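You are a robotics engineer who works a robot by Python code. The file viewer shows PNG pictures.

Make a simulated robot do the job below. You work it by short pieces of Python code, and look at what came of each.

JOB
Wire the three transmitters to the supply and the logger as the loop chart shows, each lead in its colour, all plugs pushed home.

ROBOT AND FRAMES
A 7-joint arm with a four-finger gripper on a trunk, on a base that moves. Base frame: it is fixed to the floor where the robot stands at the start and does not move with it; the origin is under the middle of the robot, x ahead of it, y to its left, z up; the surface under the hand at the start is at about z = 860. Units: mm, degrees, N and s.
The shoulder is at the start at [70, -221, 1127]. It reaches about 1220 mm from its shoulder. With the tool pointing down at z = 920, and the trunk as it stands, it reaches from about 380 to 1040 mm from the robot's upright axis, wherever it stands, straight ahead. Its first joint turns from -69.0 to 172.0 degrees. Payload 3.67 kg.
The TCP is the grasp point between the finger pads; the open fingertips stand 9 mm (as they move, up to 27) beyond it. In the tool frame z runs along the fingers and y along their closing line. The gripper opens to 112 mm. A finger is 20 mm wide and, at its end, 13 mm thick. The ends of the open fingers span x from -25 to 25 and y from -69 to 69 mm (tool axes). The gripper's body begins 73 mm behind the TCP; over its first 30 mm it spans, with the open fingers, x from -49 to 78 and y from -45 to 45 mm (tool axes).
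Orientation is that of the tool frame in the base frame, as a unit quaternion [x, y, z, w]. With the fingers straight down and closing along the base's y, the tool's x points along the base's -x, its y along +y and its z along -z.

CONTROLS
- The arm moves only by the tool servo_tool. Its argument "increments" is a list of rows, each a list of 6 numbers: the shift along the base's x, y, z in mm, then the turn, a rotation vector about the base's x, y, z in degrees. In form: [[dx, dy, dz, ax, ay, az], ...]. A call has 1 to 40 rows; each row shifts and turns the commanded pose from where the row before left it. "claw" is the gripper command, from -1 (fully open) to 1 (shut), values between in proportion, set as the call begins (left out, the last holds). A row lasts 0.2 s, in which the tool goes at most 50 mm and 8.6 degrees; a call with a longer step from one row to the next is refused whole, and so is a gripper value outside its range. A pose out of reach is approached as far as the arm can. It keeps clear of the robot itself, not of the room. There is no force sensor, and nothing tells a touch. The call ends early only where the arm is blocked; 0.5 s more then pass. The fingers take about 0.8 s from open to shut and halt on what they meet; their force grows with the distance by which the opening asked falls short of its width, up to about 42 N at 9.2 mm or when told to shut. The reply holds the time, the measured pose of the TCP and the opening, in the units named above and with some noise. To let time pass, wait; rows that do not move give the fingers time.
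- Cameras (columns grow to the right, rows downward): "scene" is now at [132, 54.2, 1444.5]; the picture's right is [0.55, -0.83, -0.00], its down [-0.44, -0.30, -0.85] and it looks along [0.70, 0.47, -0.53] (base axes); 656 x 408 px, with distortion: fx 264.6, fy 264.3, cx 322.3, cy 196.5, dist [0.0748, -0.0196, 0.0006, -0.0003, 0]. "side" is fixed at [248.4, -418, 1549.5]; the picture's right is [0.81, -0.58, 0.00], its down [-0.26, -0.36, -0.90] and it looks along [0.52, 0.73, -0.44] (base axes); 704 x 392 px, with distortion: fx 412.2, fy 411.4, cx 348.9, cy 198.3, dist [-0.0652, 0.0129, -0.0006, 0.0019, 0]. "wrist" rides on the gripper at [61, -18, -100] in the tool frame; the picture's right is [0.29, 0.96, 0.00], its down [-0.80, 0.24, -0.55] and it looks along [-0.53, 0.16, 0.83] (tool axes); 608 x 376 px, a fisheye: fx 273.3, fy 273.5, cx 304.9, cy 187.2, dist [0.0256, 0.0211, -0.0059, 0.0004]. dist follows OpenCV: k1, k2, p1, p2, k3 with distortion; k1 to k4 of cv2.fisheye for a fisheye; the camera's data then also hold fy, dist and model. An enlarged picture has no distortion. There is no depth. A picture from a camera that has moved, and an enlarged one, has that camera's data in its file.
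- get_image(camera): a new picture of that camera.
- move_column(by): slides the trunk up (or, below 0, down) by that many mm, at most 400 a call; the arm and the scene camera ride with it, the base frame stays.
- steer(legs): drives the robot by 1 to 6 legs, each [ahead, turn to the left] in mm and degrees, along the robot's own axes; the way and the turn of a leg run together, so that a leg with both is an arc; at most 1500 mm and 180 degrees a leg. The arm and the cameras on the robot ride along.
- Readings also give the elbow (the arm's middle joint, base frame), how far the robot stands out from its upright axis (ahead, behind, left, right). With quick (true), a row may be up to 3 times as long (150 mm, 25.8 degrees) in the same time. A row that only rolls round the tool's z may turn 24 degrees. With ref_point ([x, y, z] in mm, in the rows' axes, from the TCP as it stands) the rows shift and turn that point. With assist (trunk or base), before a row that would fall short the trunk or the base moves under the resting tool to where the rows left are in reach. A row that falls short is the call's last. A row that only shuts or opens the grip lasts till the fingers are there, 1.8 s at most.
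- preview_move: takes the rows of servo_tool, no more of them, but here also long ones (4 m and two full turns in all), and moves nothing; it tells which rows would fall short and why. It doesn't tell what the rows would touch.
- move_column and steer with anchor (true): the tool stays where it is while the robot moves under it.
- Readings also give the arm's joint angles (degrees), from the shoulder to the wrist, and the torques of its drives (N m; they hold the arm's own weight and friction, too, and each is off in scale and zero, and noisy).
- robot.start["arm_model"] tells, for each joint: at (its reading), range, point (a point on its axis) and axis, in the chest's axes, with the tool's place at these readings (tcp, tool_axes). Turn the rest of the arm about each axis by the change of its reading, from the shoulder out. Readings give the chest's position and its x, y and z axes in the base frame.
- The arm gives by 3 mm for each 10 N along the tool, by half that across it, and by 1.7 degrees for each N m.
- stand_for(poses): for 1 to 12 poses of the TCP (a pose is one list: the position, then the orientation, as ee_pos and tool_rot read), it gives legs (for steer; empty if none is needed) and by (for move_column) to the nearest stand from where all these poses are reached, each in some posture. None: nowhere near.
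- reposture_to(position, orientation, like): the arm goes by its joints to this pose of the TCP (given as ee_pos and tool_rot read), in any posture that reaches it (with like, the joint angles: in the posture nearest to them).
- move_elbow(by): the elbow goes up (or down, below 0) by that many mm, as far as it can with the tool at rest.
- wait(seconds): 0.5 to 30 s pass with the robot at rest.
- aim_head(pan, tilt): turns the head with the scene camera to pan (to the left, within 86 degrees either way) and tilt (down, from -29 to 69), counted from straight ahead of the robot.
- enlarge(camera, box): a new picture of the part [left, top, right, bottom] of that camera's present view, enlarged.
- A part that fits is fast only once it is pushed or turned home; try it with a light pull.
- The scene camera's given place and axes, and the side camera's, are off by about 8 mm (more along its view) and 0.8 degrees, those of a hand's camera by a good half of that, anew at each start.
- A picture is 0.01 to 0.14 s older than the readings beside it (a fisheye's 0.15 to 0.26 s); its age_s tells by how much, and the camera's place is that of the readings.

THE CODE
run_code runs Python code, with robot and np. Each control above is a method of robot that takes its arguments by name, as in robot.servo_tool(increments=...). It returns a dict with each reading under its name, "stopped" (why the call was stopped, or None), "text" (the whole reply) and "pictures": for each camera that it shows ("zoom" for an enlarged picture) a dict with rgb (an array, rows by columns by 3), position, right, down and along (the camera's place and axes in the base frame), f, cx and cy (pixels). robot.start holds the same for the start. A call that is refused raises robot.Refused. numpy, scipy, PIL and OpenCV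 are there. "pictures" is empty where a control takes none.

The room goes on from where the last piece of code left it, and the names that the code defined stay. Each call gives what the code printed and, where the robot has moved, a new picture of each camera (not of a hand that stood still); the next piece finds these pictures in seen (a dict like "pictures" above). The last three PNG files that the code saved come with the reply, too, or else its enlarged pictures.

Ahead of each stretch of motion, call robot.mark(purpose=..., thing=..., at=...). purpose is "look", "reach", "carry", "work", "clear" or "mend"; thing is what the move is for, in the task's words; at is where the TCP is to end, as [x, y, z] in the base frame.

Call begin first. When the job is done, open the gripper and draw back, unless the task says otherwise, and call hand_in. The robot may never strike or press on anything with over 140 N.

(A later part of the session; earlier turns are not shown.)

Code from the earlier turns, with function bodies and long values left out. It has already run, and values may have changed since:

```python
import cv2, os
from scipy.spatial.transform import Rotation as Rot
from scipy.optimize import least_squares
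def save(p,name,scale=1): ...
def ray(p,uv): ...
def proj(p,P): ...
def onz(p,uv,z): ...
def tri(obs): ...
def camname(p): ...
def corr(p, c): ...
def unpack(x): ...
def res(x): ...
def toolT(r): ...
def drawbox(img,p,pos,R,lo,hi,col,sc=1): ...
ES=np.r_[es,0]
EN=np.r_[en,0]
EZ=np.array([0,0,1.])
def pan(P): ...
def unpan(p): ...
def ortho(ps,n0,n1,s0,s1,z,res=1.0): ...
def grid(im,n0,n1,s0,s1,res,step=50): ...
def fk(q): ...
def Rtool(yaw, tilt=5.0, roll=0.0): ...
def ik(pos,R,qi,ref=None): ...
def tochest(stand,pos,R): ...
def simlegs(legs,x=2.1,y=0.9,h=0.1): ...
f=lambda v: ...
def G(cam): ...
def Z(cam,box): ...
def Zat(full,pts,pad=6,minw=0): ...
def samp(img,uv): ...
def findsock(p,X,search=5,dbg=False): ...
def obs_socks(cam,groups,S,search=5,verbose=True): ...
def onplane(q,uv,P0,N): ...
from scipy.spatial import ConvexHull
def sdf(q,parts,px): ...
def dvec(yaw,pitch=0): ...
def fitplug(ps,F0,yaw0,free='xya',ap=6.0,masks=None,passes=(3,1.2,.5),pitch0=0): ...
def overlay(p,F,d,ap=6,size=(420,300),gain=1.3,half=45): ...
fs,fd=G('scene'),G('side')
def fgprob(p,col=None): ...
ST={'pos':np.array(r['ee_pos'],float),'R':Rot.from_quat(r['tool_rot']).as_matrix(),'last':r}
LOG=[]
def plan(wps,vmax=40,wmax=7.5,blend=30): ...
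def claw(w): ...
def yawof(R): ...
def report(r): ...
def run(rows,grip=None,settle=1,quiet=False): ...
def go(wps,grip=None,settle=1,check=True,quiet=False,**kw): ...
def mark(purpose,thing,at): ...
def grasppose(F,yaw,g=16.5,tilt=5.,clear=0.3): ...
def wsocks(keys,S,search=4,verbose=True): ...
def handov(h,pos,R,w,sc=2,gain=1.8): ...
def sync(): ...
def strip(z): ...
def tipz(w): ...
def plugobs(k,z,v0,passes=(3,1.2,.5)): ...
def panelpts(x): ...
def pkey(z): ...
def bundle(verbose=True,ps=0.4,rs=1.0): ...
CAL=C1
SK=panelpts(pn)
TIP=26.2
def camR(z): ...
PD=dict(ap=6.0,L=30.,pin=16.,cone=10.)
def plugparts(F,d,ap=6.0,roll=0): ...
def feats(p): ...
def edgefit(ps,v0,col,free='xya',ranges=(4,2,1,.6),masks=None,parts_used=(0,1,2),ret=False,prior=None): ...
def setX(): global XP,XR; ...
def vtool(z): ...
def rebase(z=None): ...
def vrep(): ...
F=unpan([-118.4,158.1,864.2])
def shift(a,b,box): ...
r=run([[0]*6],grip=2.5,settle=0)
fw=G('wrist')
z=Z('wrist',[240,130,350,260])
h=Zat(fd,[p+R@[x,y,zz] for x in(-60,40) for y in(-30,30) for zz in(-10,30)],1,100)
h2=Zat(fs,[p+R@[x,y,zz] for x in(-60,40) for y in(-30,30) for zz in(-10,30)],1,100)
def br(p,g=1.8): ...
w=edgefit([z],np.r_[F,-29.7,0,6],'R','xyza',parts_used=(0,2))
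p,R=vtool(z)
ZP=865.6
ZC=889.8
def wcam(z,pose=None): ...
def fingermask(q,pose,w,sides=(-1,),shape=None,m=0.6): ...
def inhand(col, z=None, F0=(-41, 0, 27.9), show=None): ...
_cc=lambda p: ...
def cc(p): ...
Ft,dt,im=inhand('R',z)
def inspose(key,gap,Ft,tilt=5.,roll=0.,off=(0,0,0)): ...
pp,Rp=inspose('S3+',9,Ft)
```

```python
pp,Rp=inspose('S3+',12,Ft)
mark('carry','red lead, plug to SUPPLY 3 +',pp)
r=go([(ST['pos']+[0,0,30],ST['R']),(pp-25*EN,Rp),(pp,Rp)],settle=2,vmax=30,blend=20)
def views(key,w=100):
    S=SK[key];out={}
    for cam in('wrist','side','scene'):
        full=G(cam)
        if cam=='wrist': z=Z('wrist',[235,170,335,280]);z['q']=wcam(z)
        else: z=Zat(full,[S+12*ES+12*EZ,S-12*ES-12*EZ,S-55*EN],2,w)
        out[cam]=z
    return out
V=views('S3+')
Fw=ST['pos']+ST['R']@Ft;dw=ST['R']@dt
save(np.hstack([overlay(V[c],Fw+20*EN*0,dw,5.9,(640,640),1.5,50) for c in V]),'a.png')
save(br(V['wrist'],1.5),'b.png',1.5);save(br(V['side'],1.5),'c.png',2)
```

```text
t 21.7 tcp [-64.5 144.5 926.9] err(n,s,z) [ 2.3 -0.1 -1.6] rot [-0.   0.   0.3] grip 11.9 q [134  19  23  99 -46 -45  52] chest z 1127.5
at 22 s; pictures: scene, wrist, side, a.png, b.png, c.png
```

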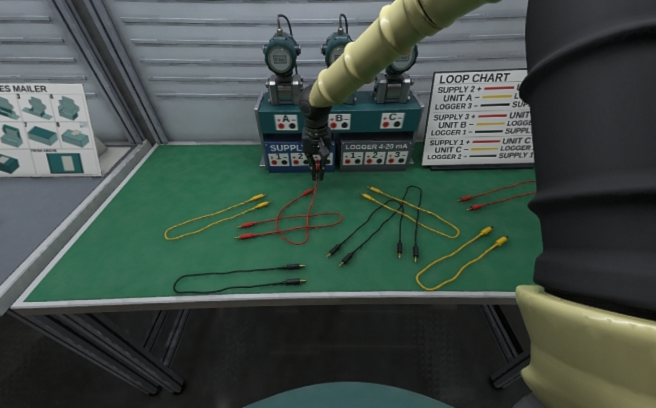

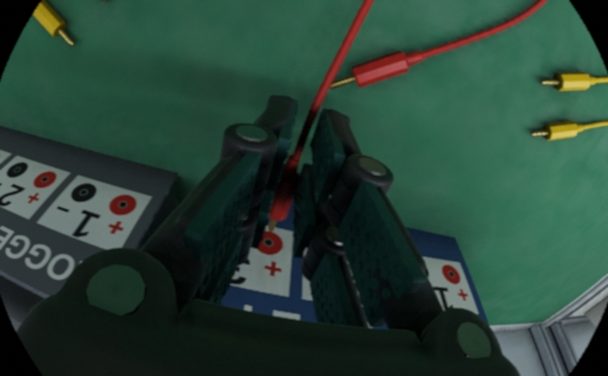

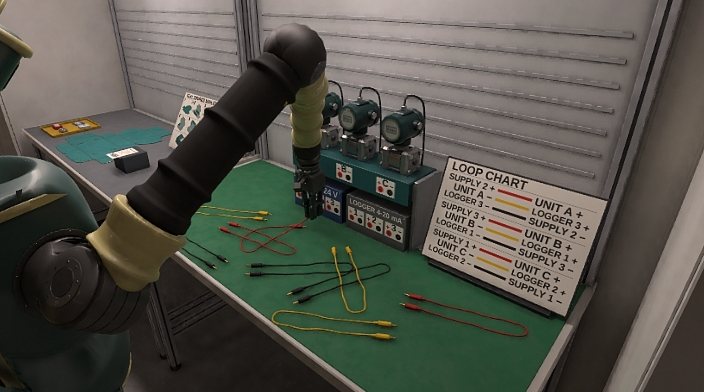

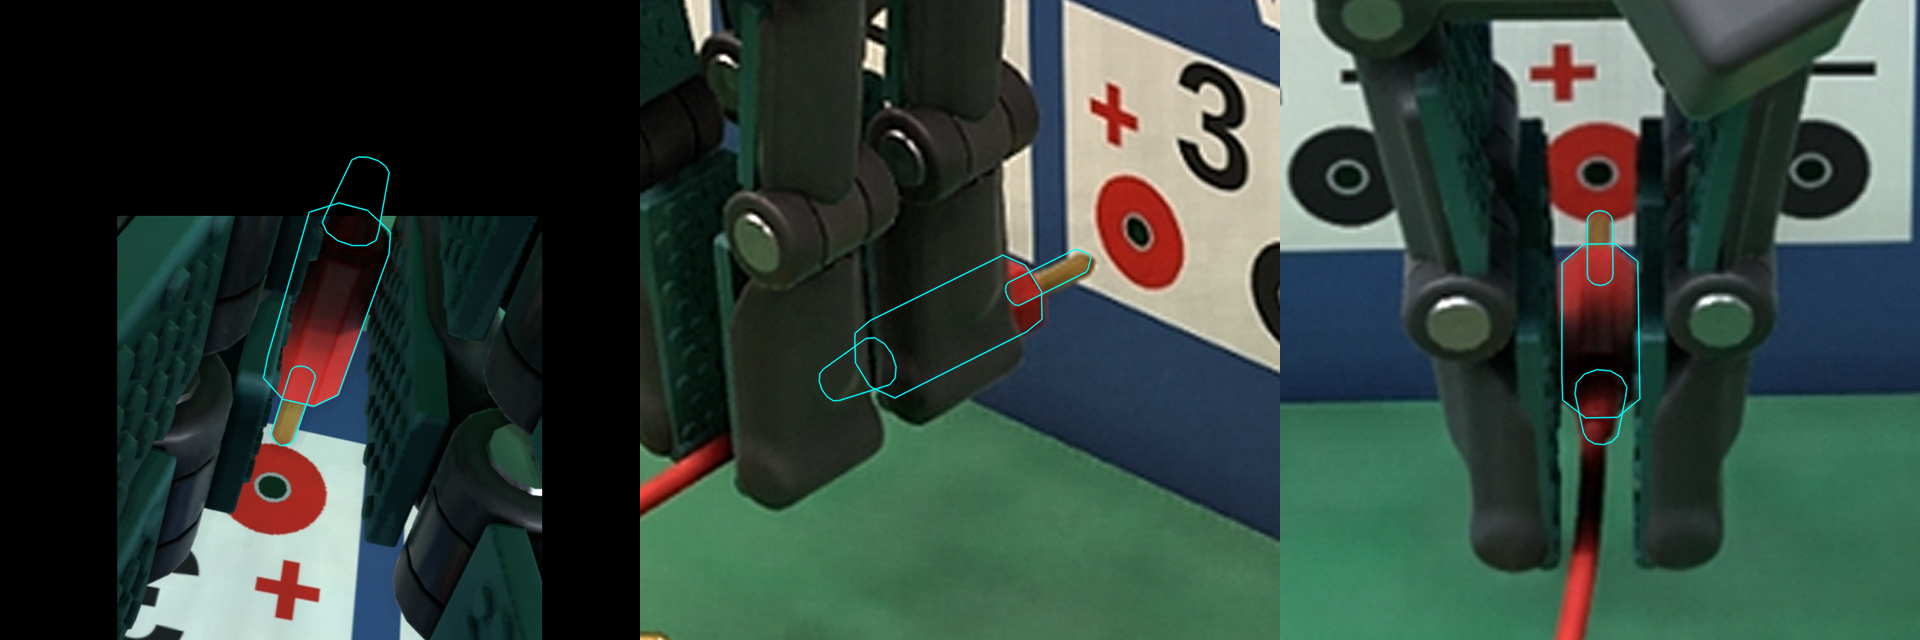

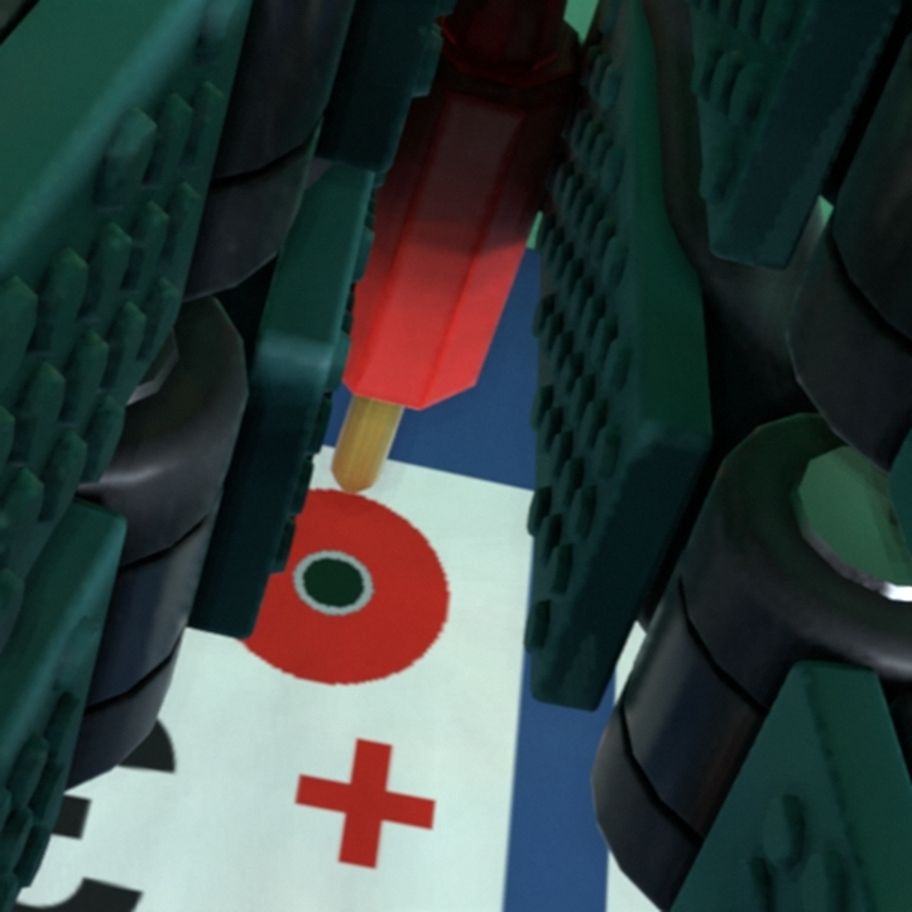

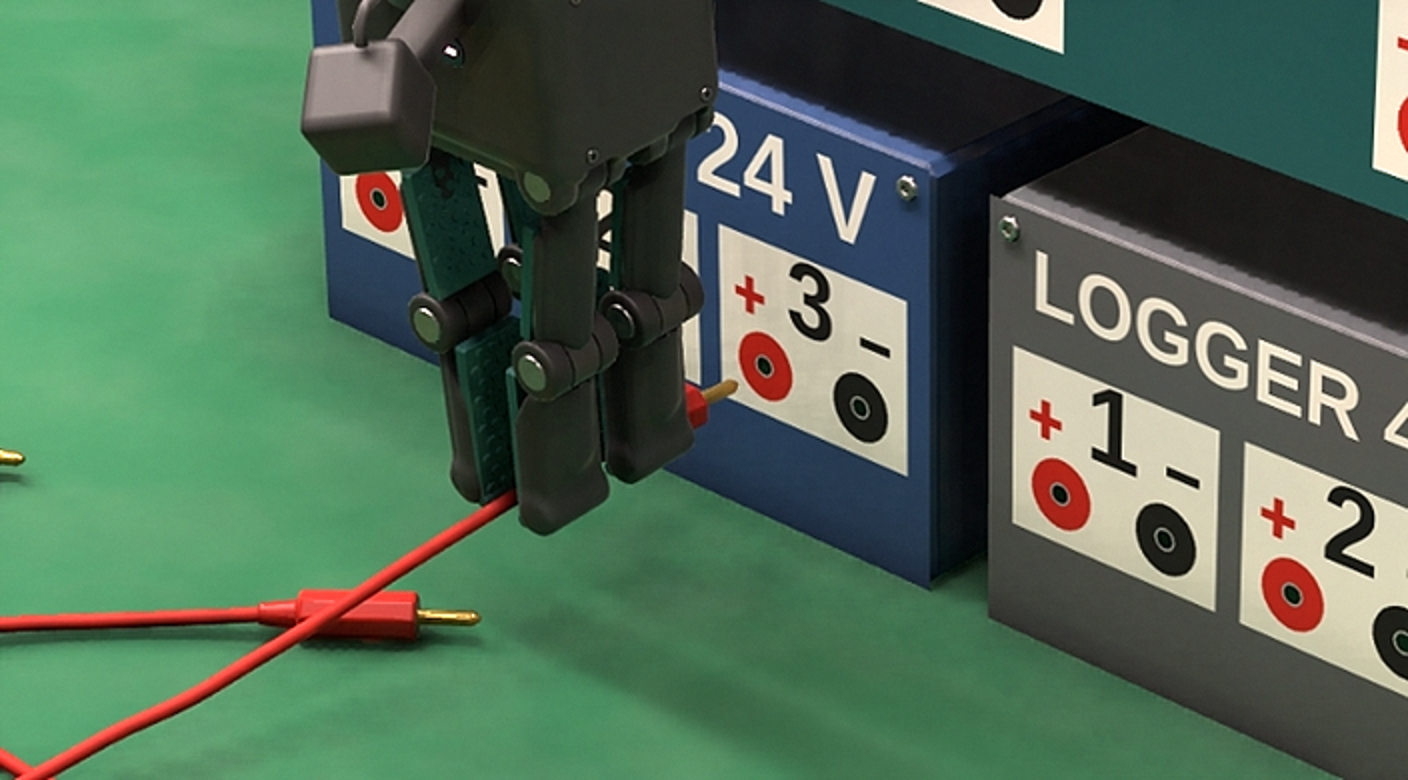

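```python
def feats(p):
    a=cv2.GaussianBlur(p['rgb'].astype(np.float32),(0,0),0.8)
    warm=a[...,0]-a[...,2]
    return {'R':a[...,0]-a[...,1],'Y':warm,'K':a[...,0]-a[...,1],'pin':np.minimum(warm,1.3*(a[...,1]-a[...,2]))}
def findring(p,X,search=3.5):
    # the small bright ring round the hole
    q=cc(p);g=cv2.GaussianBlur(p['rgb'].min(2).astype(np.float32),(0,0),.5)
    ang=np.linspace(0,2*np.pi,48,endpoint=False);D=np.cos(ang)[:,None]*ES+np.sin(ang)[:,None]*EZ
    for sr,stp in((search,.35),(.4,.08)):
        a=np.arange(-sr,sr+1e-6,stp);A,B=np.meshgrid(a,a);Cn=X+A.ravel()[:,None]*ES+B.ravel()[:,None]*EZ
        def S(r): return np.nan_to_num(samp(g,proj(q,(Cn[:,None,:]+r*D[None]).reshape(-1,3)))).reshape(len(Cn),-1)
        sc_=np.clip(S(2.9)-np.maximum(S(1.6),S(4.2)),-10,120).mean(1);X=Cn[sc_.argmax()]
    return dict(X=X,uv=proj(q,X),score=sc_.max())
def align(key,V,Ft,dt,col,use=('wrist','side','scene'),name='a.png',store=True):
    S=SK[key];Fw=ST['pos']+ST['R']@Ft;dw=ST['R']@dt;yaw=np.degrees(np.arctan2(-dw@ES,dw@EN));pit=np.degrees(np.arcsin(dw[2]))
    ps=[];ms=[];obs=[];ims=[];info=[]
    for c in V:
        z=dict(V[c]);f=findring(z,S);f2=findsock(z,f['X'],0)
        ok=f['score']>6 and c in use
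        X=f['X']
        if f2 is not None and f2['n']>35 and np.linalg.norm(f2['X']-X)<.6: X=(X+f2['X'])/2
        q=dict(cc(z));q['position']=q['position']-(X-S) if ok else q['position'];z['q']=q
        M=fingermask(q,(ST['pos'],ST['R']),11.9,(-1,) if c=='wrist' else (-1,1),m=0.)
        v=np.r_[Fw,yaw,pit,5.9,0];tipuv=None
        if ok:
            pr=(v,np.array([6,6,6,1,1,1,1.]))
            w,e,n,dat=edgefit([z],v,col,'xyz',masks=[M],parts_used=(2,),ret=True,ranges=(3,2,1,.6),prior=pr)
            tipuv=proj(q,w[:3]+14*dw);obs.append((q,tipuv,c))
            info.append(f"{c}: sock {pan(X)-pan(S)} ring {f['score']:.0f} n {n} res {e:.2f}")
        else: info.append(f"{c}: unused ({f['score']:.0f})")
        ps.append(z)
    T0_=Fw+14*dw;wt={'wrist':1/.12,'side':1/.3,'scene':1/.3}
    def fun(T): return np.r_[np.concatenate([(proj(q,T)-uv)*((T-q['position'])@q['along'])/q['f']*wt[c] for q,uv,c in obs]+[[]]),(T-T0_)/2.0]
    s=least_squares(fun,T0_);Fm=s.x-14*dw;tip=Fm+16*dw;e=pan(tip)-pan(S)
    print(' | '.join(info));print('tip - socket (n,s,z)',[round(float(a),2) for a in e],'vs commanded',pan(Fm)-pan(Fw),'resid',s.fun[:-3])
    for z in ps:
        im=overlay(z,Fm+22*dw*0,dw,5.9,(560,560),1.5,1e-9+45);q=cc(z)
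        c=proj(q,tip-3*dw);k=q['f']/((tip-q['position'])@q['along']);sc=560/(50*k);M=np.array([[sc,0,280-sc*c[0]],[0,sc,280-sc*c[1]]])
        im=cv2.warpAffine(br(z,1.5),M,(560,560),flags=cv2.INTER_CUBIC);tf=lambda uv:np.round((uv@M[:,:2].T+M[:,2])*16).astype(np.int32)
        for P in plugparts(Fm,dw,5.9)[::2]:
            uv=proj(q,P);cv2.polylines(im,[tf(uv[ConvexHull(uv).vertices])],True,(0,255,255),1,cv2.LINE_AA,4)
        a=np.linspace(0,2*np.pi,40)[:,None]
        for rr in(2.9,9.5): cv2.polylines(im,[tf(proj(q,S+rr*(np.cos(a)*ES+np.sin(a)*EZ)))],True,(255,0,255),1,cv2.LINE_AA,4)
        ims.append(im)
    save(np.hstack(ims),name)
    return e
e=align('S3+',V,Ft,dt,'R')
p,R=ST['pos'],ST['R']
hb=Zat(G('side'),[p+R@[x,y,zz] for x in(-70,20) for y in(-30,30) for zz in(-150,-70)],1,100);save(handov(hb,p,R,11.9),'b.png')
```

```text
wrist: sock [ 0.  -1.1  0.2] ring 68 n 19 res 0.04 | side: sock [ 0.  -0.2 -0.1] ring 36 n 39 res 0.03 | scene: sock [ 0.  -0.5 -0.3] ring 36 n 21 res 0.11
tip - socket (n,s,z) [-12.33, 0.98, -0.04] vs commanded [-0.3  1.1 -0. ] resid [ 1.4 -0.5  0.9 -0.2  2.6 -1.4]
at 22 s; pictures: a.png, b.png
```

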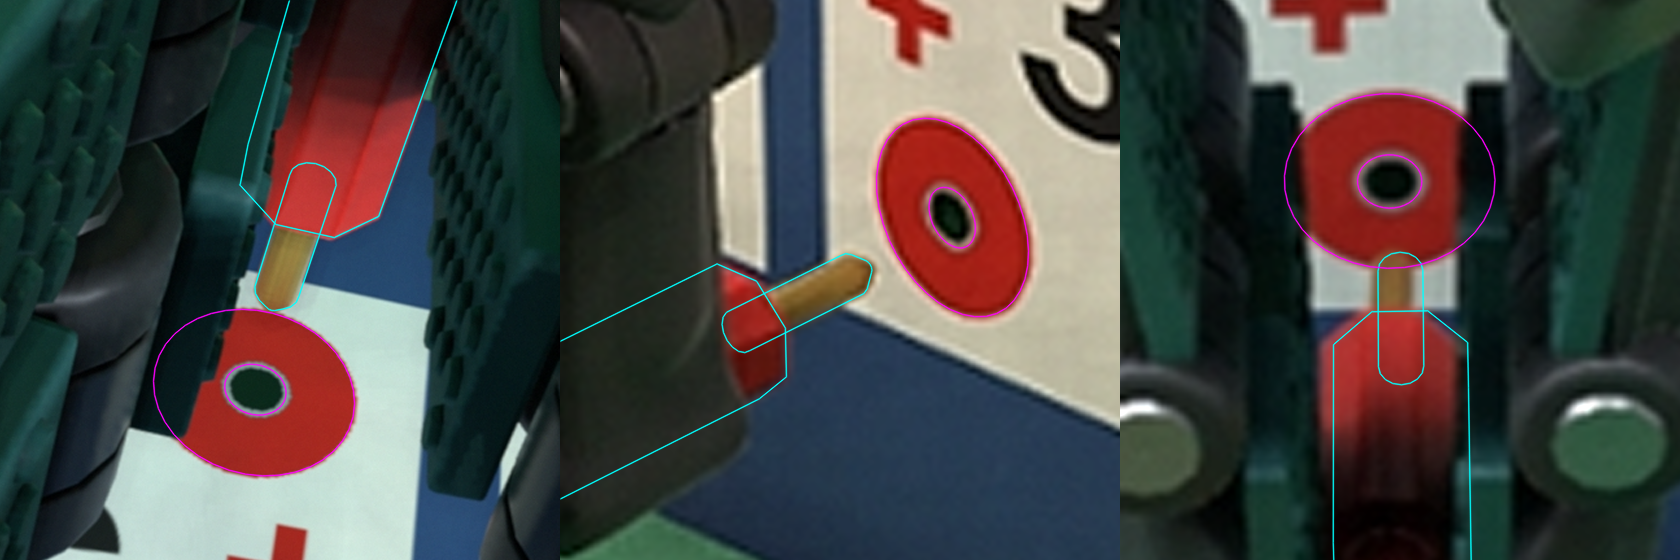

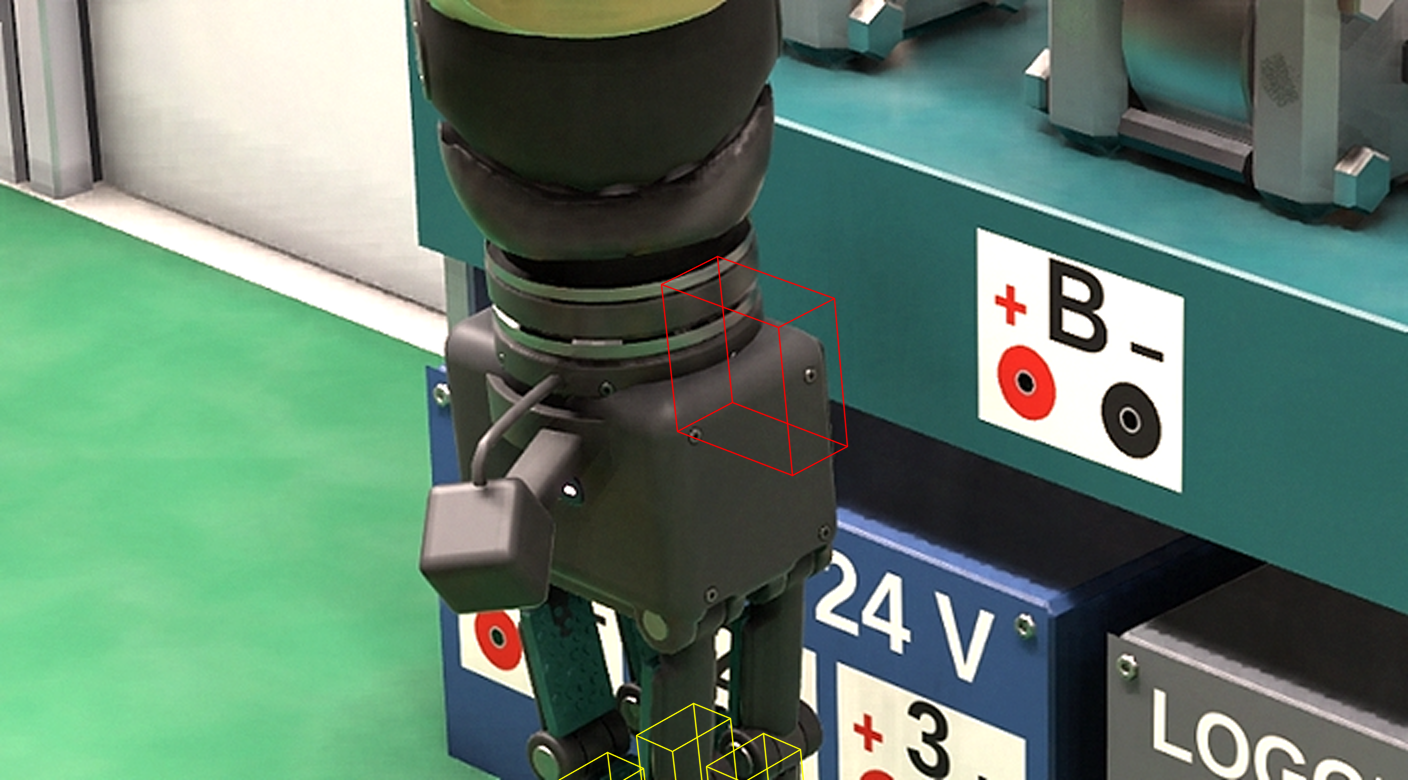

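```python
p1_=ST['pos']-0.7*ES+6*EN;p2_=p1_+11.3*EN
mark('work','red lead, push the plug into SUPPLY 3 +',p2_+12*EN)
tq0=np.array(ST['last']['joint torques'])
r=go([(p1_,ST['R']),(p2_,ST['R'])],settle=2,vmax=6,blend=2)
def force(r,tq0):
    q=np.radians(r['joint angles']);p,R,pts,axs=fk(q);Rc=np.array(r['chest axes']).T
    P=p+R@[-25,0,27];J=np.array([np.cross(axs[i],P-pts[i]) for i in range(7)])/1000
    f=Rc@np.linalg.lstsq(J[:4],(np.array(r['joint torques'])-tq0)[:4],rcond=None)[0];return np.array([f@EN,f@ES,f[2]])
print(force(r,tq0),r['joint torques'],tq0)
V=views('S3+')
def look(key,V,Ft,dt,name='a.png',span=60):
    S=SK[key];Fm=ST['pos']+ST['R']@Ft;dw=ST['R']@dt;ims=[]
    for z in V.values():
        q=cc(z);c=proj(q,S-10*EN);k=q['f']/((S-q['position'])@q['along']);sc=560/(span*k);M=np.array([[sc,0,280-sc*c[0]],[0,sc,280-sc*c[1]]])
        im=cv2.warpAffine(br(z,1.5),M,(560,560),flags=cv2.INTER_CUBIC);tf=lambda uv:np.round((uv@M[:,:2].T+M[:,2])*16).astype(np.int32)
        if Ft is not None:
            uv=proj(q,plugparts(Fm,dw,5.9)[0]);cv2.polylines(im,[tf(uv[ConvexHull(uv).vertices])],True,(0,255,255),1,cv2.LINE_AA,4)
        ims.append(im)
    save(np.hstack(ims),name)
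look('S3+',V,Ft,dt)
```

```text
t 23.0 tcp [-50.1 144.  928.1] err(n,s,z) [-0.6  0.2 -0.4] rot [-0.1  0.1 -0.5] grip 11.9 q [133  18  23  96 -45 -46  51] chest z 1127.5 
[ 1.3 -2.5  2. ] [60.21, -2.97, 9.81, -13.81, -0.03, 0.82, -0.26] [ 58.2  -2.    7.9 -12.4   0.   -0.1  -0.1]
at 23 s; pictures: scene, wrist, side, a.png
```

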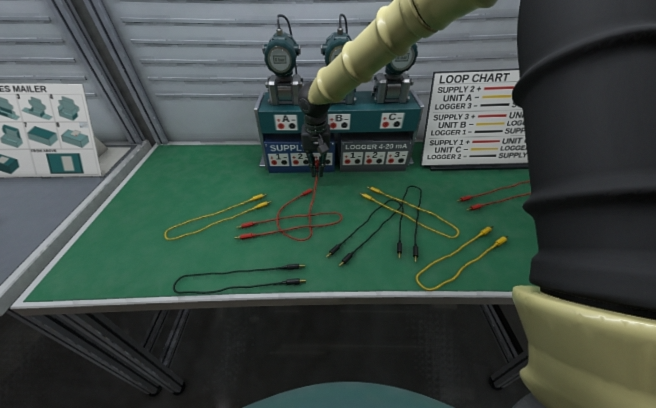

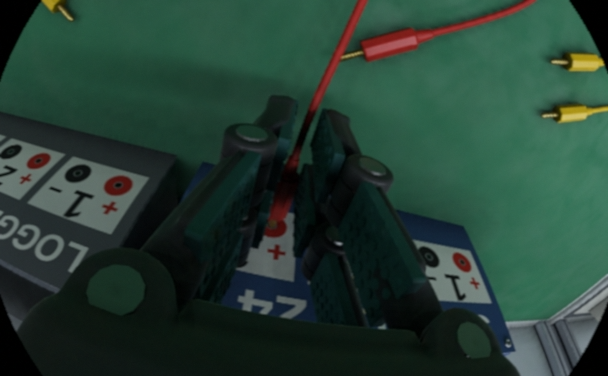

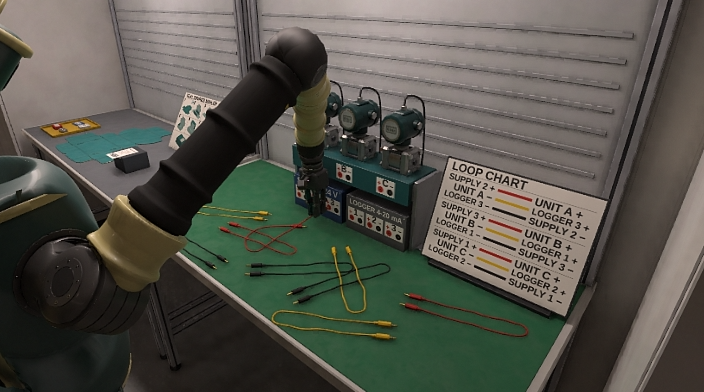

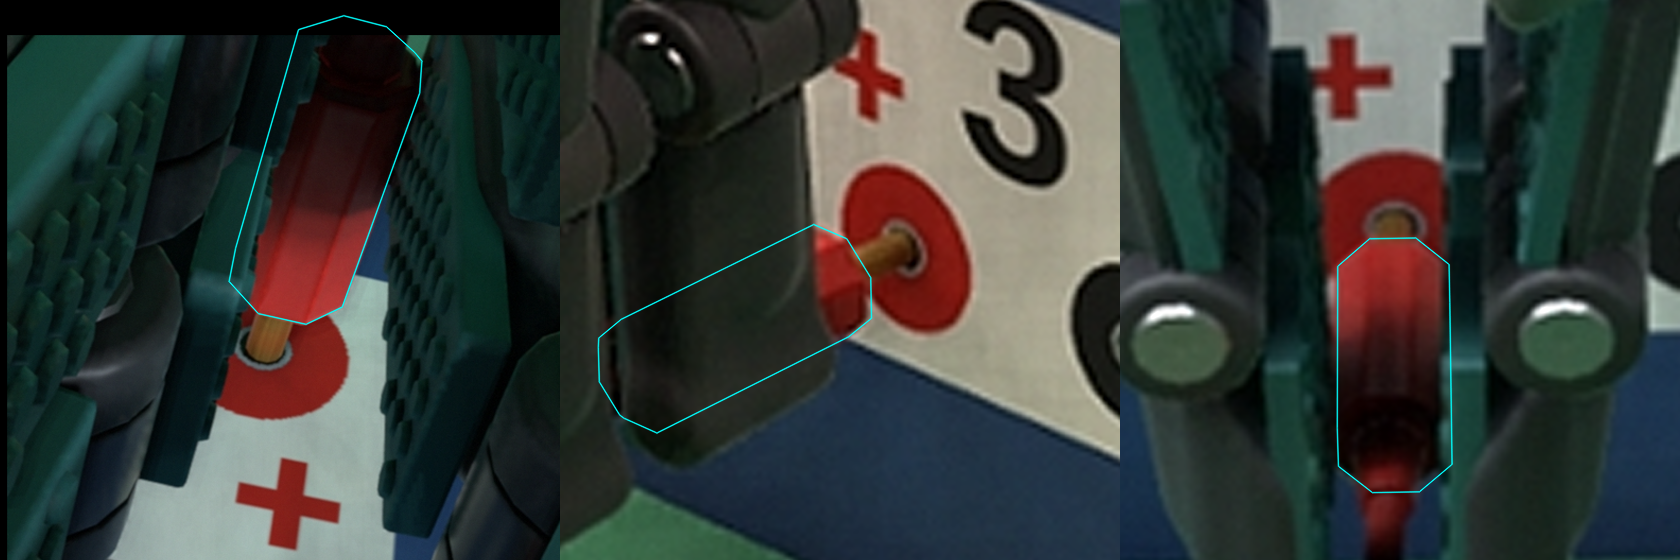

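```python
def force(r,tq0):
    q=np.radians(r['joint angles']);p,R,pts,axs=fk(q);Rc=np.array(r['chest axes']).T
    P=p+R@[-25,0,27];J=np.array([np.cross(axs[i],P-pts[i]) for i in range(7)])/1000
    w=1/np.array([1.5,1.5,1.2,1.0,.15,.15,.15])
    f=Rc@np.linalg.lstsq(J*w[:,None],(np.array(r['joint torques'])-tq0)*w,rcond=None)[0];return np.array([f@EN,f@ES,f[2]])
print(force(ST['last'],tq0))
r=go([(ST['pos']+14*EN,ST['R'])],settle=2,vmax=6)
print(force(r,tq0),r['joint torques'])
V=views('S3+');look('S3+',V,Ft,dt)
```

```text
[ 2.1 -3.1  1.4]
t 24.3 tcp [-38.4 144.4 928.2] err(n,s,z) [-2.9  0.6 -0.3] rot [-0.3  0.5 -0.1] grip 11.9 q [132  19  24  94 -45 -48  50] chest z 1127.1 
[10.4 -0.4  2.8] [63.18, -2.23, 8.04, -18.16, -1.56, 1.66, -0.11]
at 24 s; pictures: scene, wrist, side, a.png
```

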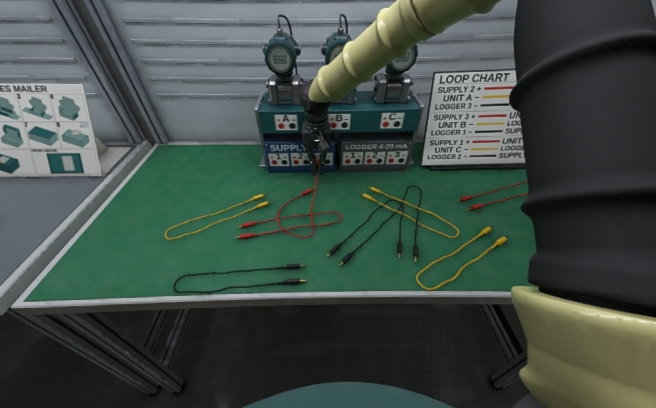

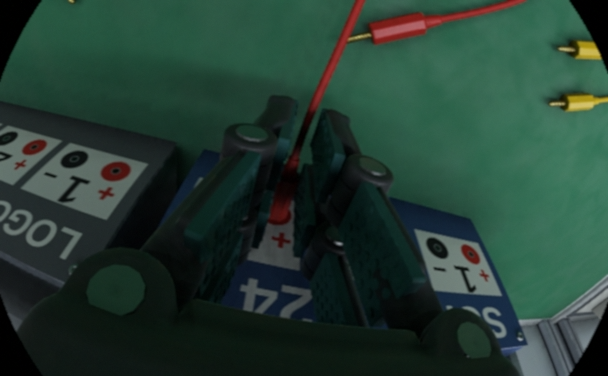

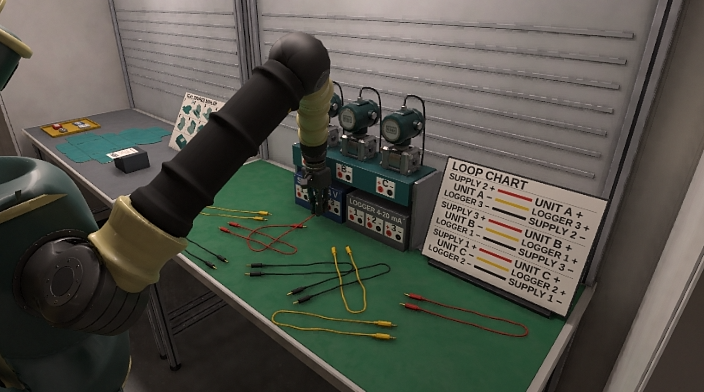

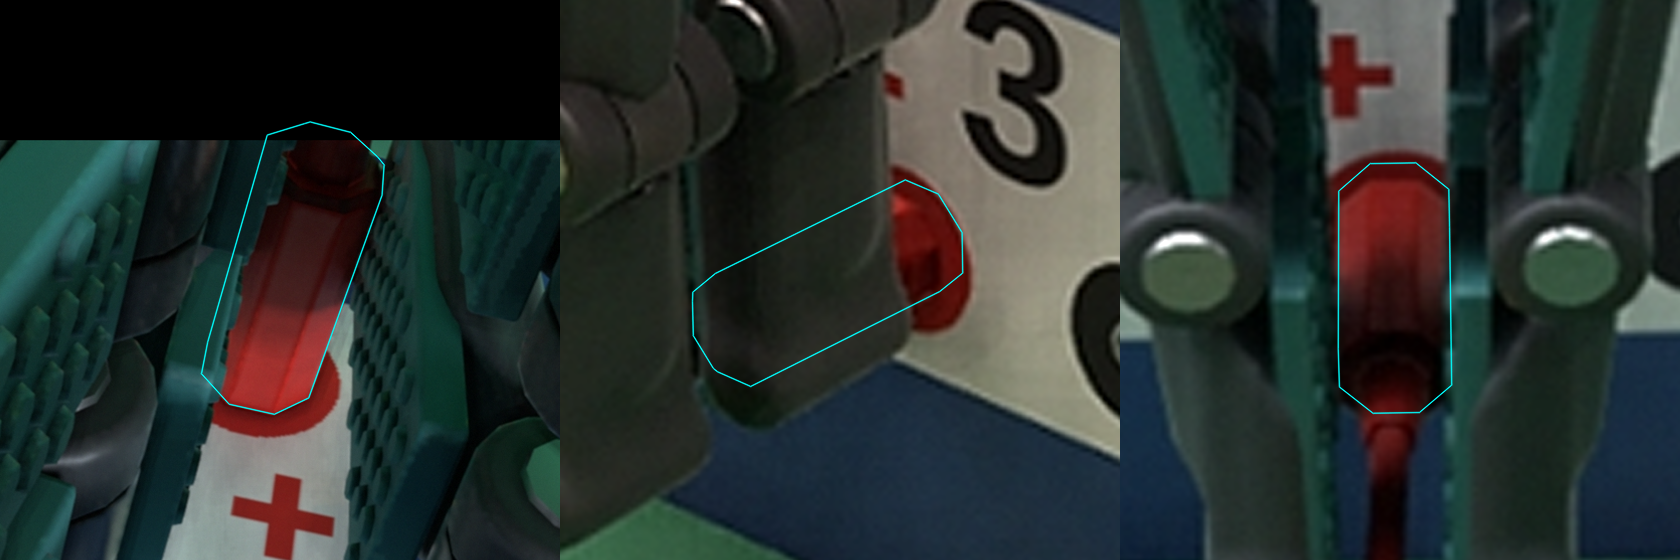

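```python
def gap(key,z,Ft,dt):
    # how far the plug's shoulder stands off the panel, from the wrist picture (plug taken to be on the socket's axis)
    Fw=ST['pos']+ST['R']@Ft;q=z['q'];best=None
    for dz in(-2,0,2):
        f=findsock(z,Fw+dz*EZ,0)
        if f is not None and (best is None or f['n']>best['n']): best=f
    if best is None: return None
    o,d=ray(q,best['uv']);P=o+d*(Fw[2]-o[2])/d[2];e=P-Fw
    return round(float(e@EN),2),round(float(e@ES),2),best['n'],round(best['r'],2)
print('gap',gap('S3+',V['wrist'],Ft,dt));V0=V
r=go([(ST['pos']+3*EN,ST['R'])],settle=2,vmax=6)
print(force(r,tq0),r['joint torques'])
V=views('S3+');print('gap',gap('S3+',V['wrist'],Ft,dt))
save(np.hstack([br(V0['wrist'],1.6),br(V['wrist'],1.6)]),'a.png',1.4);look('S3+',V,Ft,dt,'b.png')
```

```text
gap (-0.23, 0.61, 21, np.float64(9.76))
t 25.2 tcp [-38.3 144.4 928.4] err(n,s,z) [-5.8  0.6 -0.1] rot [-0.4  0.7 -0.2] grip 11.9 q [132  19  24  94 -45 -48  50] chest z 1127.1 
[16.  -1.2  3. ] [63.65, -1.66, 8.77, -22.07, -2.29, 2.67, -0.18]
gap (-0.08, 0.49, 21, np.float64(9.65))
at 25 s; pictures: scene, wrist, side, a.png, b.png
```

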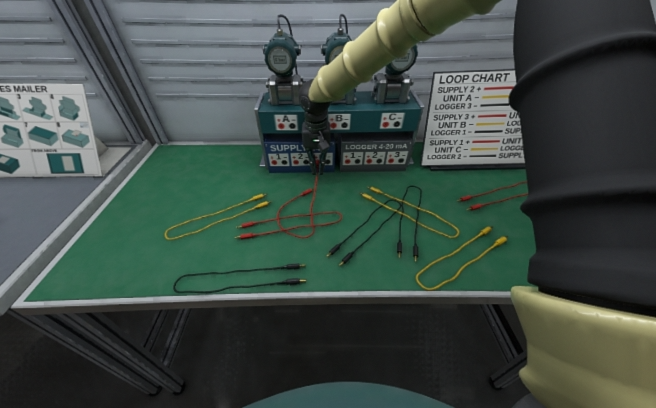

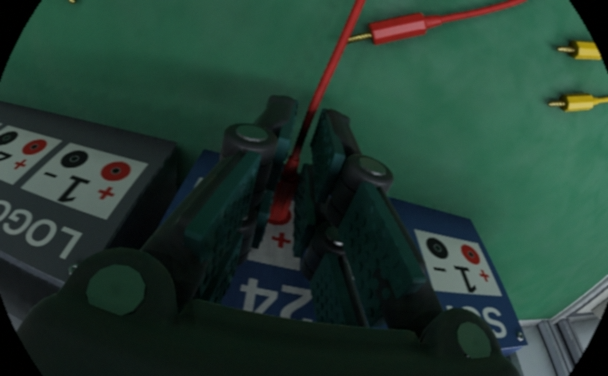

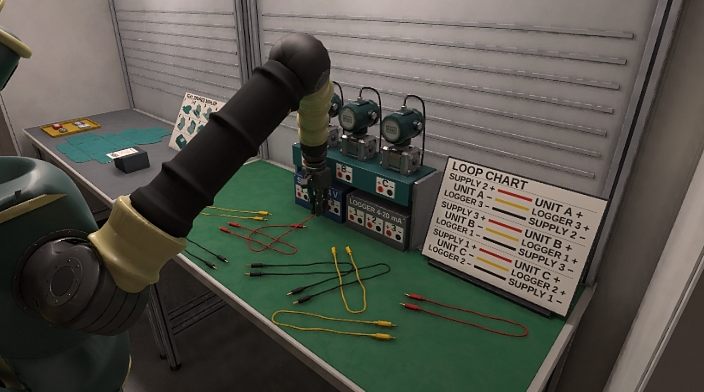

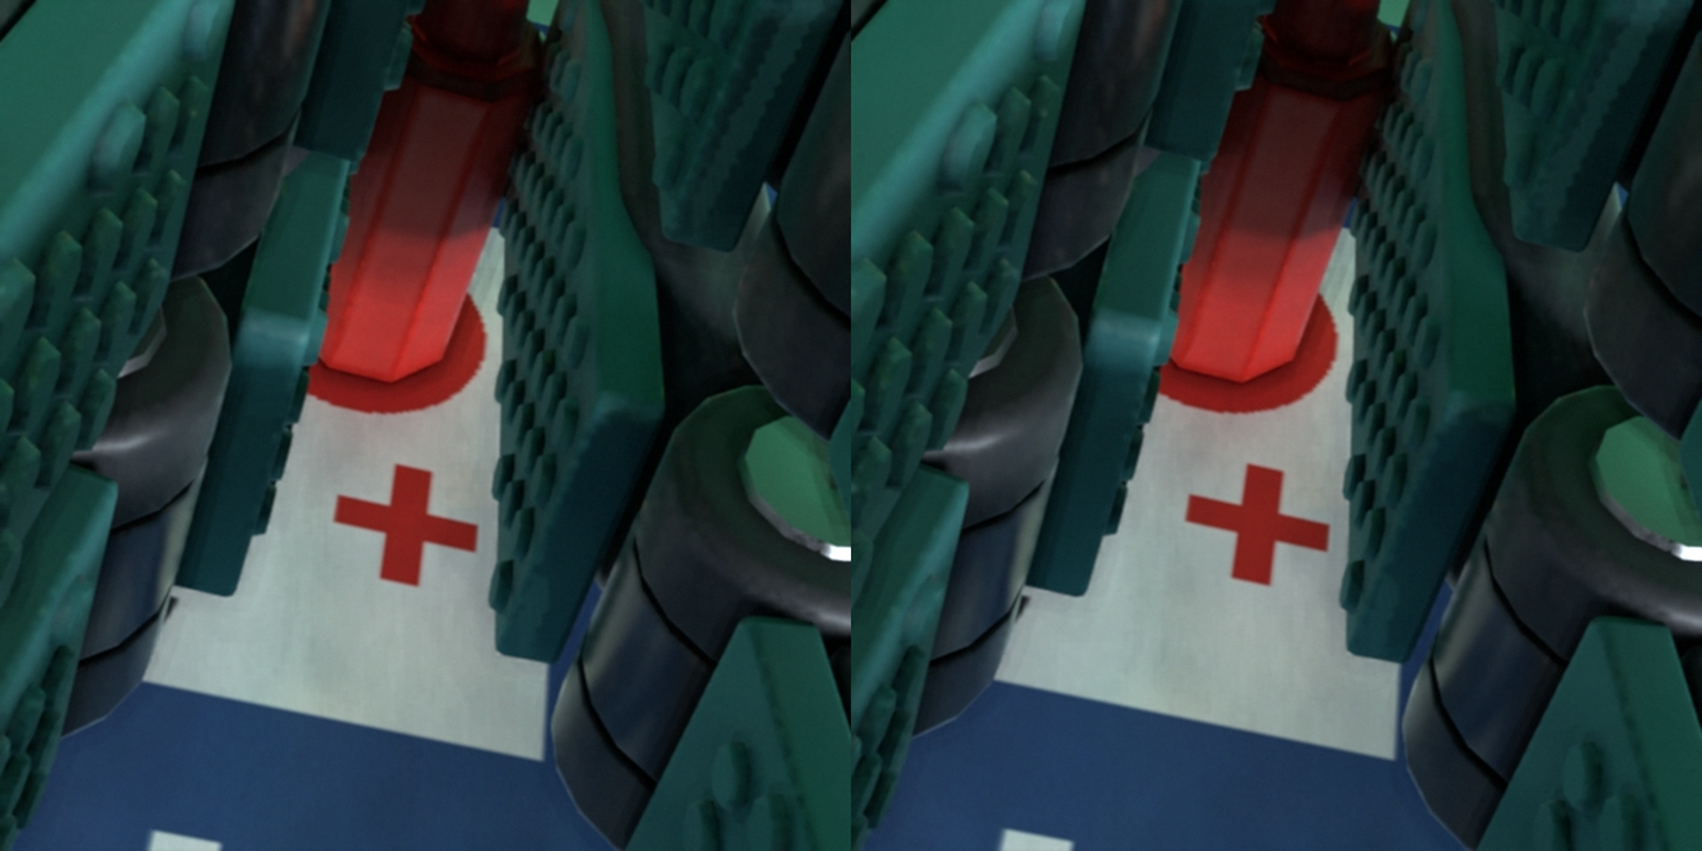

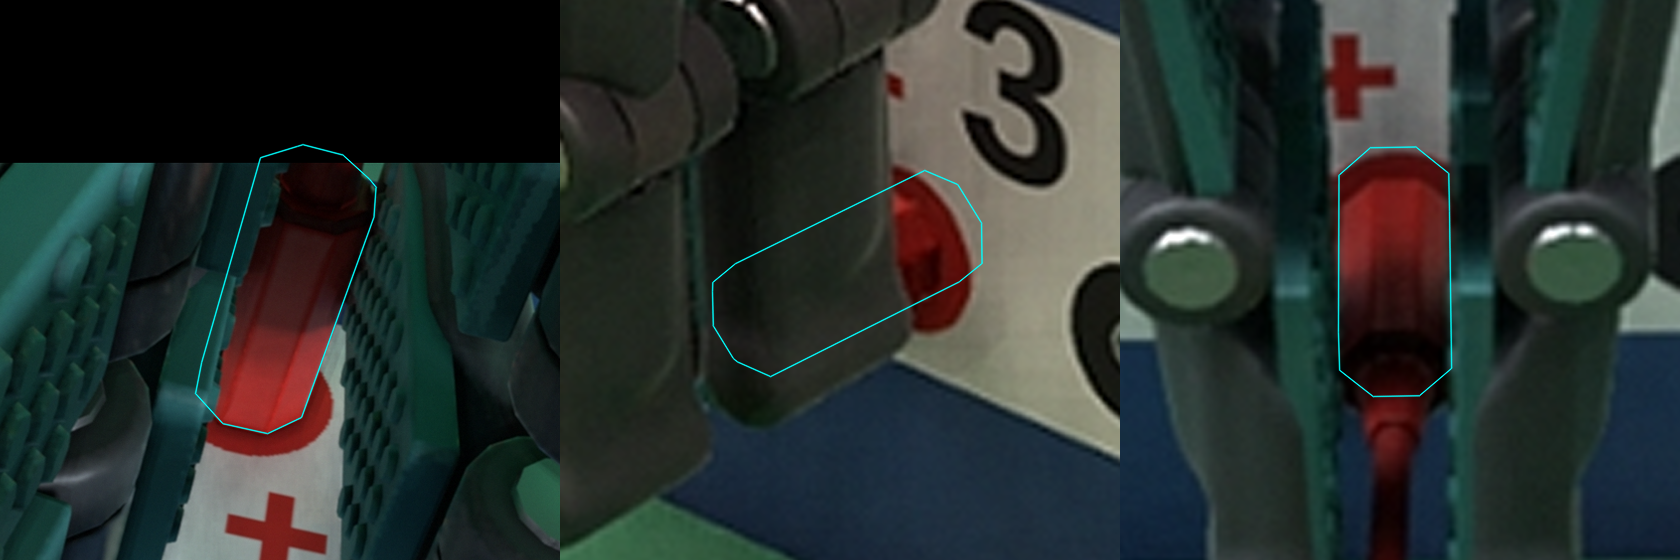

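```python
mark('work','red lead, light pull on the plug in SUPPLY 3 +',ST['pos']-7.3*EN)
r=go([(ST['pos']-7.3*EN,ST['R'])],settle=2,vmax=6)
print(force(r,tq0),r['joint torques'])
V=views('S3+');print('gap',gap('S3+',V['wrist'],Ft,dt))
fs,fd=G('scene'),G('side')
def survey(n0=-460,n1=20,s0=-150,s1=700,res=0.6,cam='scene',name='b.png',z=863):
    full=G(cam);ps=[cc(full)];ns=max(1,int(np.ceil((s1-s0)/300)));nn=max(1,int(np.ceil((n1-n0)/260)))
    for i in range(ns):
        for j in range(nn):
            pts=[unpan([n0+(n1-n0)*(j+b)/nn,s0+(s1-s0)*(i+a)/ns,z]) for a in(0,1) for b in(0,1)]
            ps.append(cc(Zat(full,pts,3)))
    im=ortho(ps,n0,n1,s0,s1,z,res);im=np.clip(im*1.25,0,255).astype(np.uint8)
    im=grid(im,n0,n1,s0,s1,res)
    if name: save(im,name)
    return im
survey();save(br(V['wrist'],1.6),'a.png')
```

```text
t 26.1 tcp [-38.6 144.5 927.8] err(n,s,z) [ 1.2  0.6 -0.7] rot [-0.1  0.1 -0.2] grip 11.9 q [132  19  24  94 -45 -47  50] chest z 1126.2 
[-2.4 -1.5  2.8] [60.63, -2.41, 9.09, -11.76, 0.45, -0.11, -0.07]
gap (-0.13, 0.62, 21, np.float64(9.83))
at 26 s; pictures: scene, wrist, side, b.png, a.png
```

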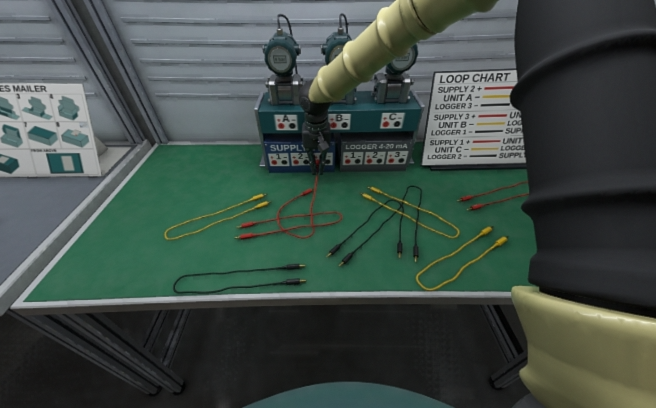

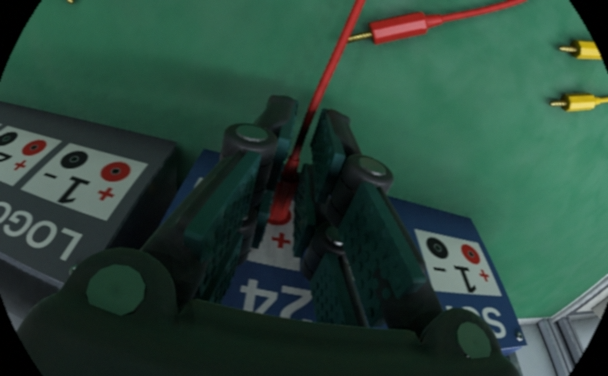

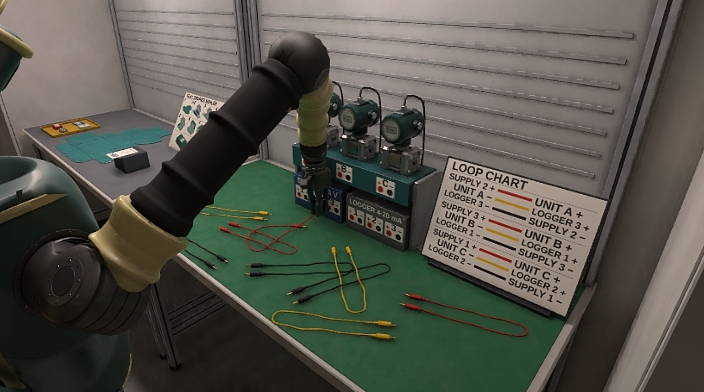

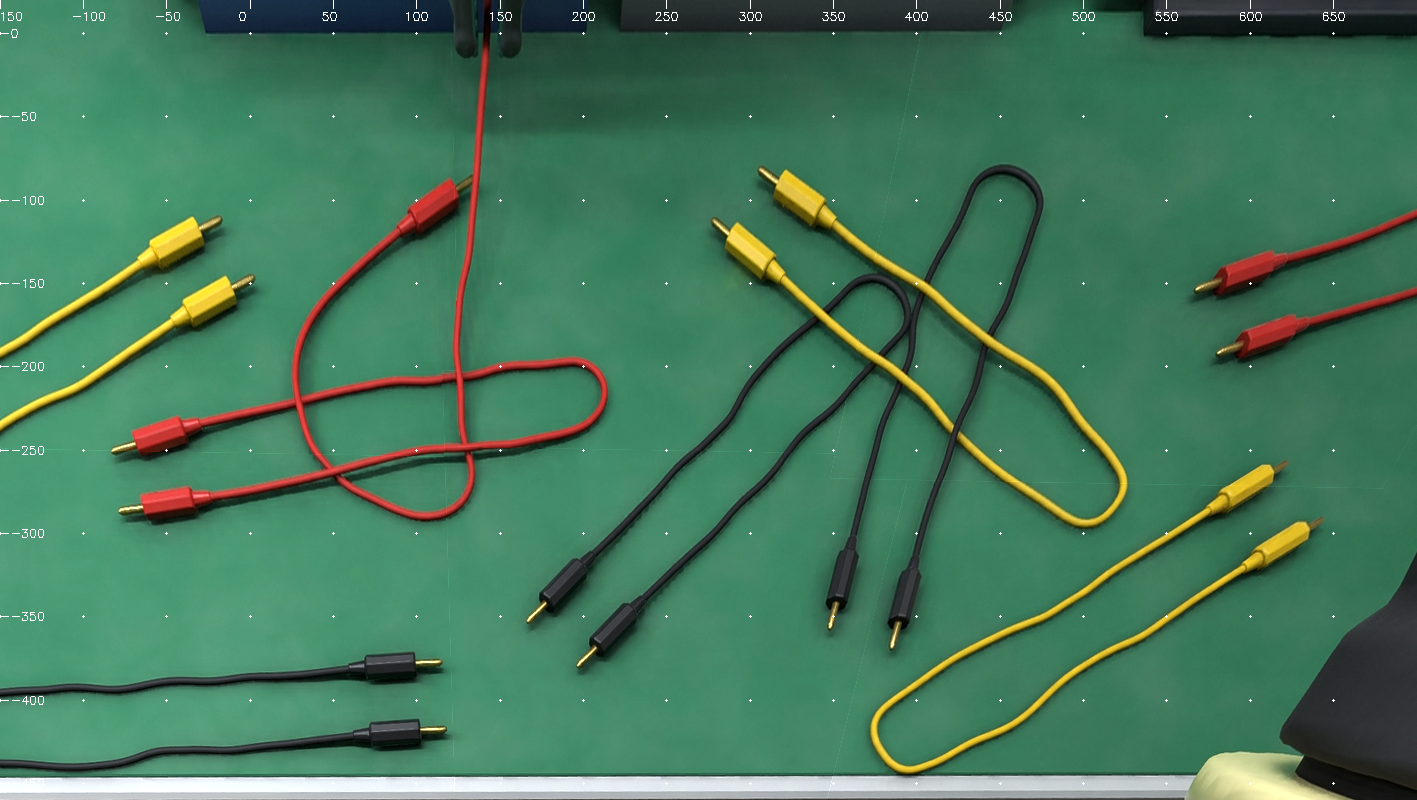

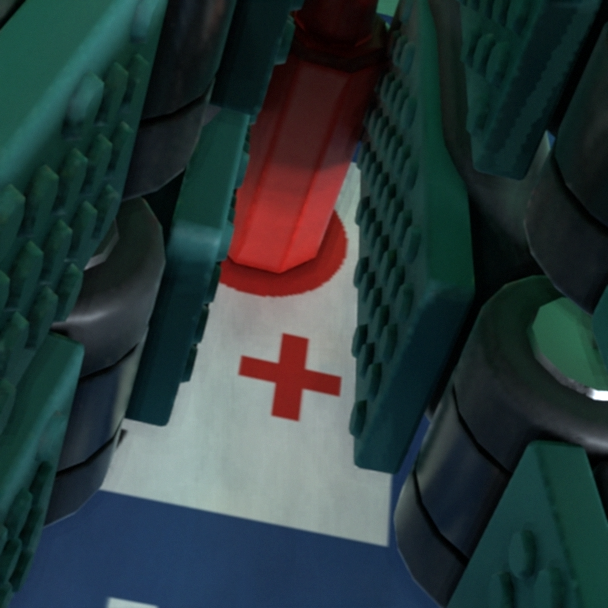

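```python
def feats(p):
    a=cv2.GaussianBlur(p['rgb'].astype(np.float32),(0,0),0.8)
    warm=a[...,0]-a[...,2]
    return {'R':a[...,0]-a[...,1],'Y':warm,'K':150*(a[...,0]-a[...,1])/(a[...,0]+a[...,1]+12),'pin':np.minimum(warm,1.3*(a[...,1]-a[...,2]))}
def footprint(im,q,M,pg,Rg,w):
    for sy in(-1,1):
        for x0,x1 in((-25,-5),(5,25)):
            c=np.array([[x0,sy*w/2,TIP],[x1,sy*w/2,TIP],[x1,sy*(w/2+13),TIP],[x0,sy*(w/2+13),TIP]])@Rg.T+pg
            cv2.polylines(im,[np.round((proj(q,c)@M[:,:2].T+M[:,2])*16).astype(np.int32)],True,(255,255,255),1,cv2.LINE_AA,4)
def gpose(F,yaw,g=17.,tilt=5.,pre=1.0):
    R=Rtool(yaw,tilt);d=dvec(yaw)
    p=np.array(F,float)-R@[-25-g,0,27.9];p[2]=ZC-pre+(R@[25,0,TIP]-Rtool(yaw,5)@[25,0,TIP])[2]*-1
    return p,R
def locate(col,n,s,yaw,cams=('scene','side'),w=26,name='a.png',free='xya',z0=None):
    F=unpan([n,s,z0 or ZP]);d=dvec(yaw);ps=[Zat(G(c),[F+40*d,F-75*d,F+35*ES,F-35*ES],3,105) for c in cams]
    v=fitplug(ps,F,yaw,'xya',passes=(3,1.2));v[5]=5.9
    v,e,m,_=edgefit(ps,v,col,free,ranges=(1.5,1,.6),ret=True)
    each=[edgefit([p],v,col,'xya',ranges=(1.2,.6)) for p in ps]
    print('plug',pan(v[:3]),'yaw',round(v[3],1),'pitch',round(v[4],1),'res',round(e,2),'| each',[(list(pan(x[:3])[:2].round(1).tolist()),round(float(x[3]),1)) for x in each])
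    pg,Rg=gpose(v[:3],v[3]);ims=[]
    for p in ps:
        q=cc(p);c=proj(q,v[:3]-25*dvec(v[3]));k=q['f']/((v[:3]-q['position'])@q['along']);sc=700/(150*k);M=np.array([[sc,0,350-sc*c[0]],[0,sc,250-sc*c[1]]])
        im=cv2.warpAffine(br(p,1.3),M,(700,500),flags=cv2.INTER_CUBIC)
        for P in plugparts(v[:3],dvec(v[3],v[4]),5.9):
            uv=proj(q,P);cv2.polylines(im,[np.round((uv[ConvexHull(uv).vertices]@M[:,:2].T+M[:,2])*16).astype(np.int32)],True,(0,255,255),1,cv2.LINE_AA,4)
        footprint(im,q,M,pg,Rg,w);ims.append(im)
    save(np.hstack(ims),name)
    return v
def turnpath(p0,y0,p1,y1,tilt=5.):
    # waypoints that turn the yaw the way the numbers go (also beyond 180 degrees)
    n=int(np.ceil(abs(y1-y0)/90+1e-9)) or 1
    return [(p0+(p1-p0)*(i+1)/n,Rtool(y0+(y1-y0)*(i+1)/n,tilt)) for i in range(n)]
def release(thing,up=28,back=14,w=22):
    p=ST['pos']+[0,0,up]-back*EN
    mark('clear',thing,p);run([[0]*6],grip=w,settle=0,quiet=True);return p
def checkgrasp(col,v,w=26,name='b.png'):
    z=Z('wrist',[235,130,345,250]);z['q']=wcam(z,(ST['pos']+[0,0,1.0],ST['R']))
    M=fingermask(z['q'],(ST['pos']+[0,0,1.],ST['R']),w)
    u,e,n,_=edgefit([z],np.r_[v[:3],v[3],0,5.9],col,'xya',masks=[M],ret=True)
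    Ft=(u[:3]-ST['pos']-[0,0,1.])@ST['R'];print('plug in open hand',Ft,'dyaw',round((u[3]-yawof(ST['R'])+180)%360-180,1),'res',round(e,2),n,'shift',pan(u[:3])-pan(v[:3]))
    save(overlay(z,u[:3],dvec(u[3]),5.9,(600,600),1.6,30),name);return u,Ft
v=locate('Y',-124,289,49)
```

```text
plug [-124.1  288.4  865.6] yaw 49.3 pitch 0.0 res 0.1 | each [([-124.3, 288.1], 50.3), ([-124.6, 289.1], 48.8)]
at 26 s; pictures: a.png
```

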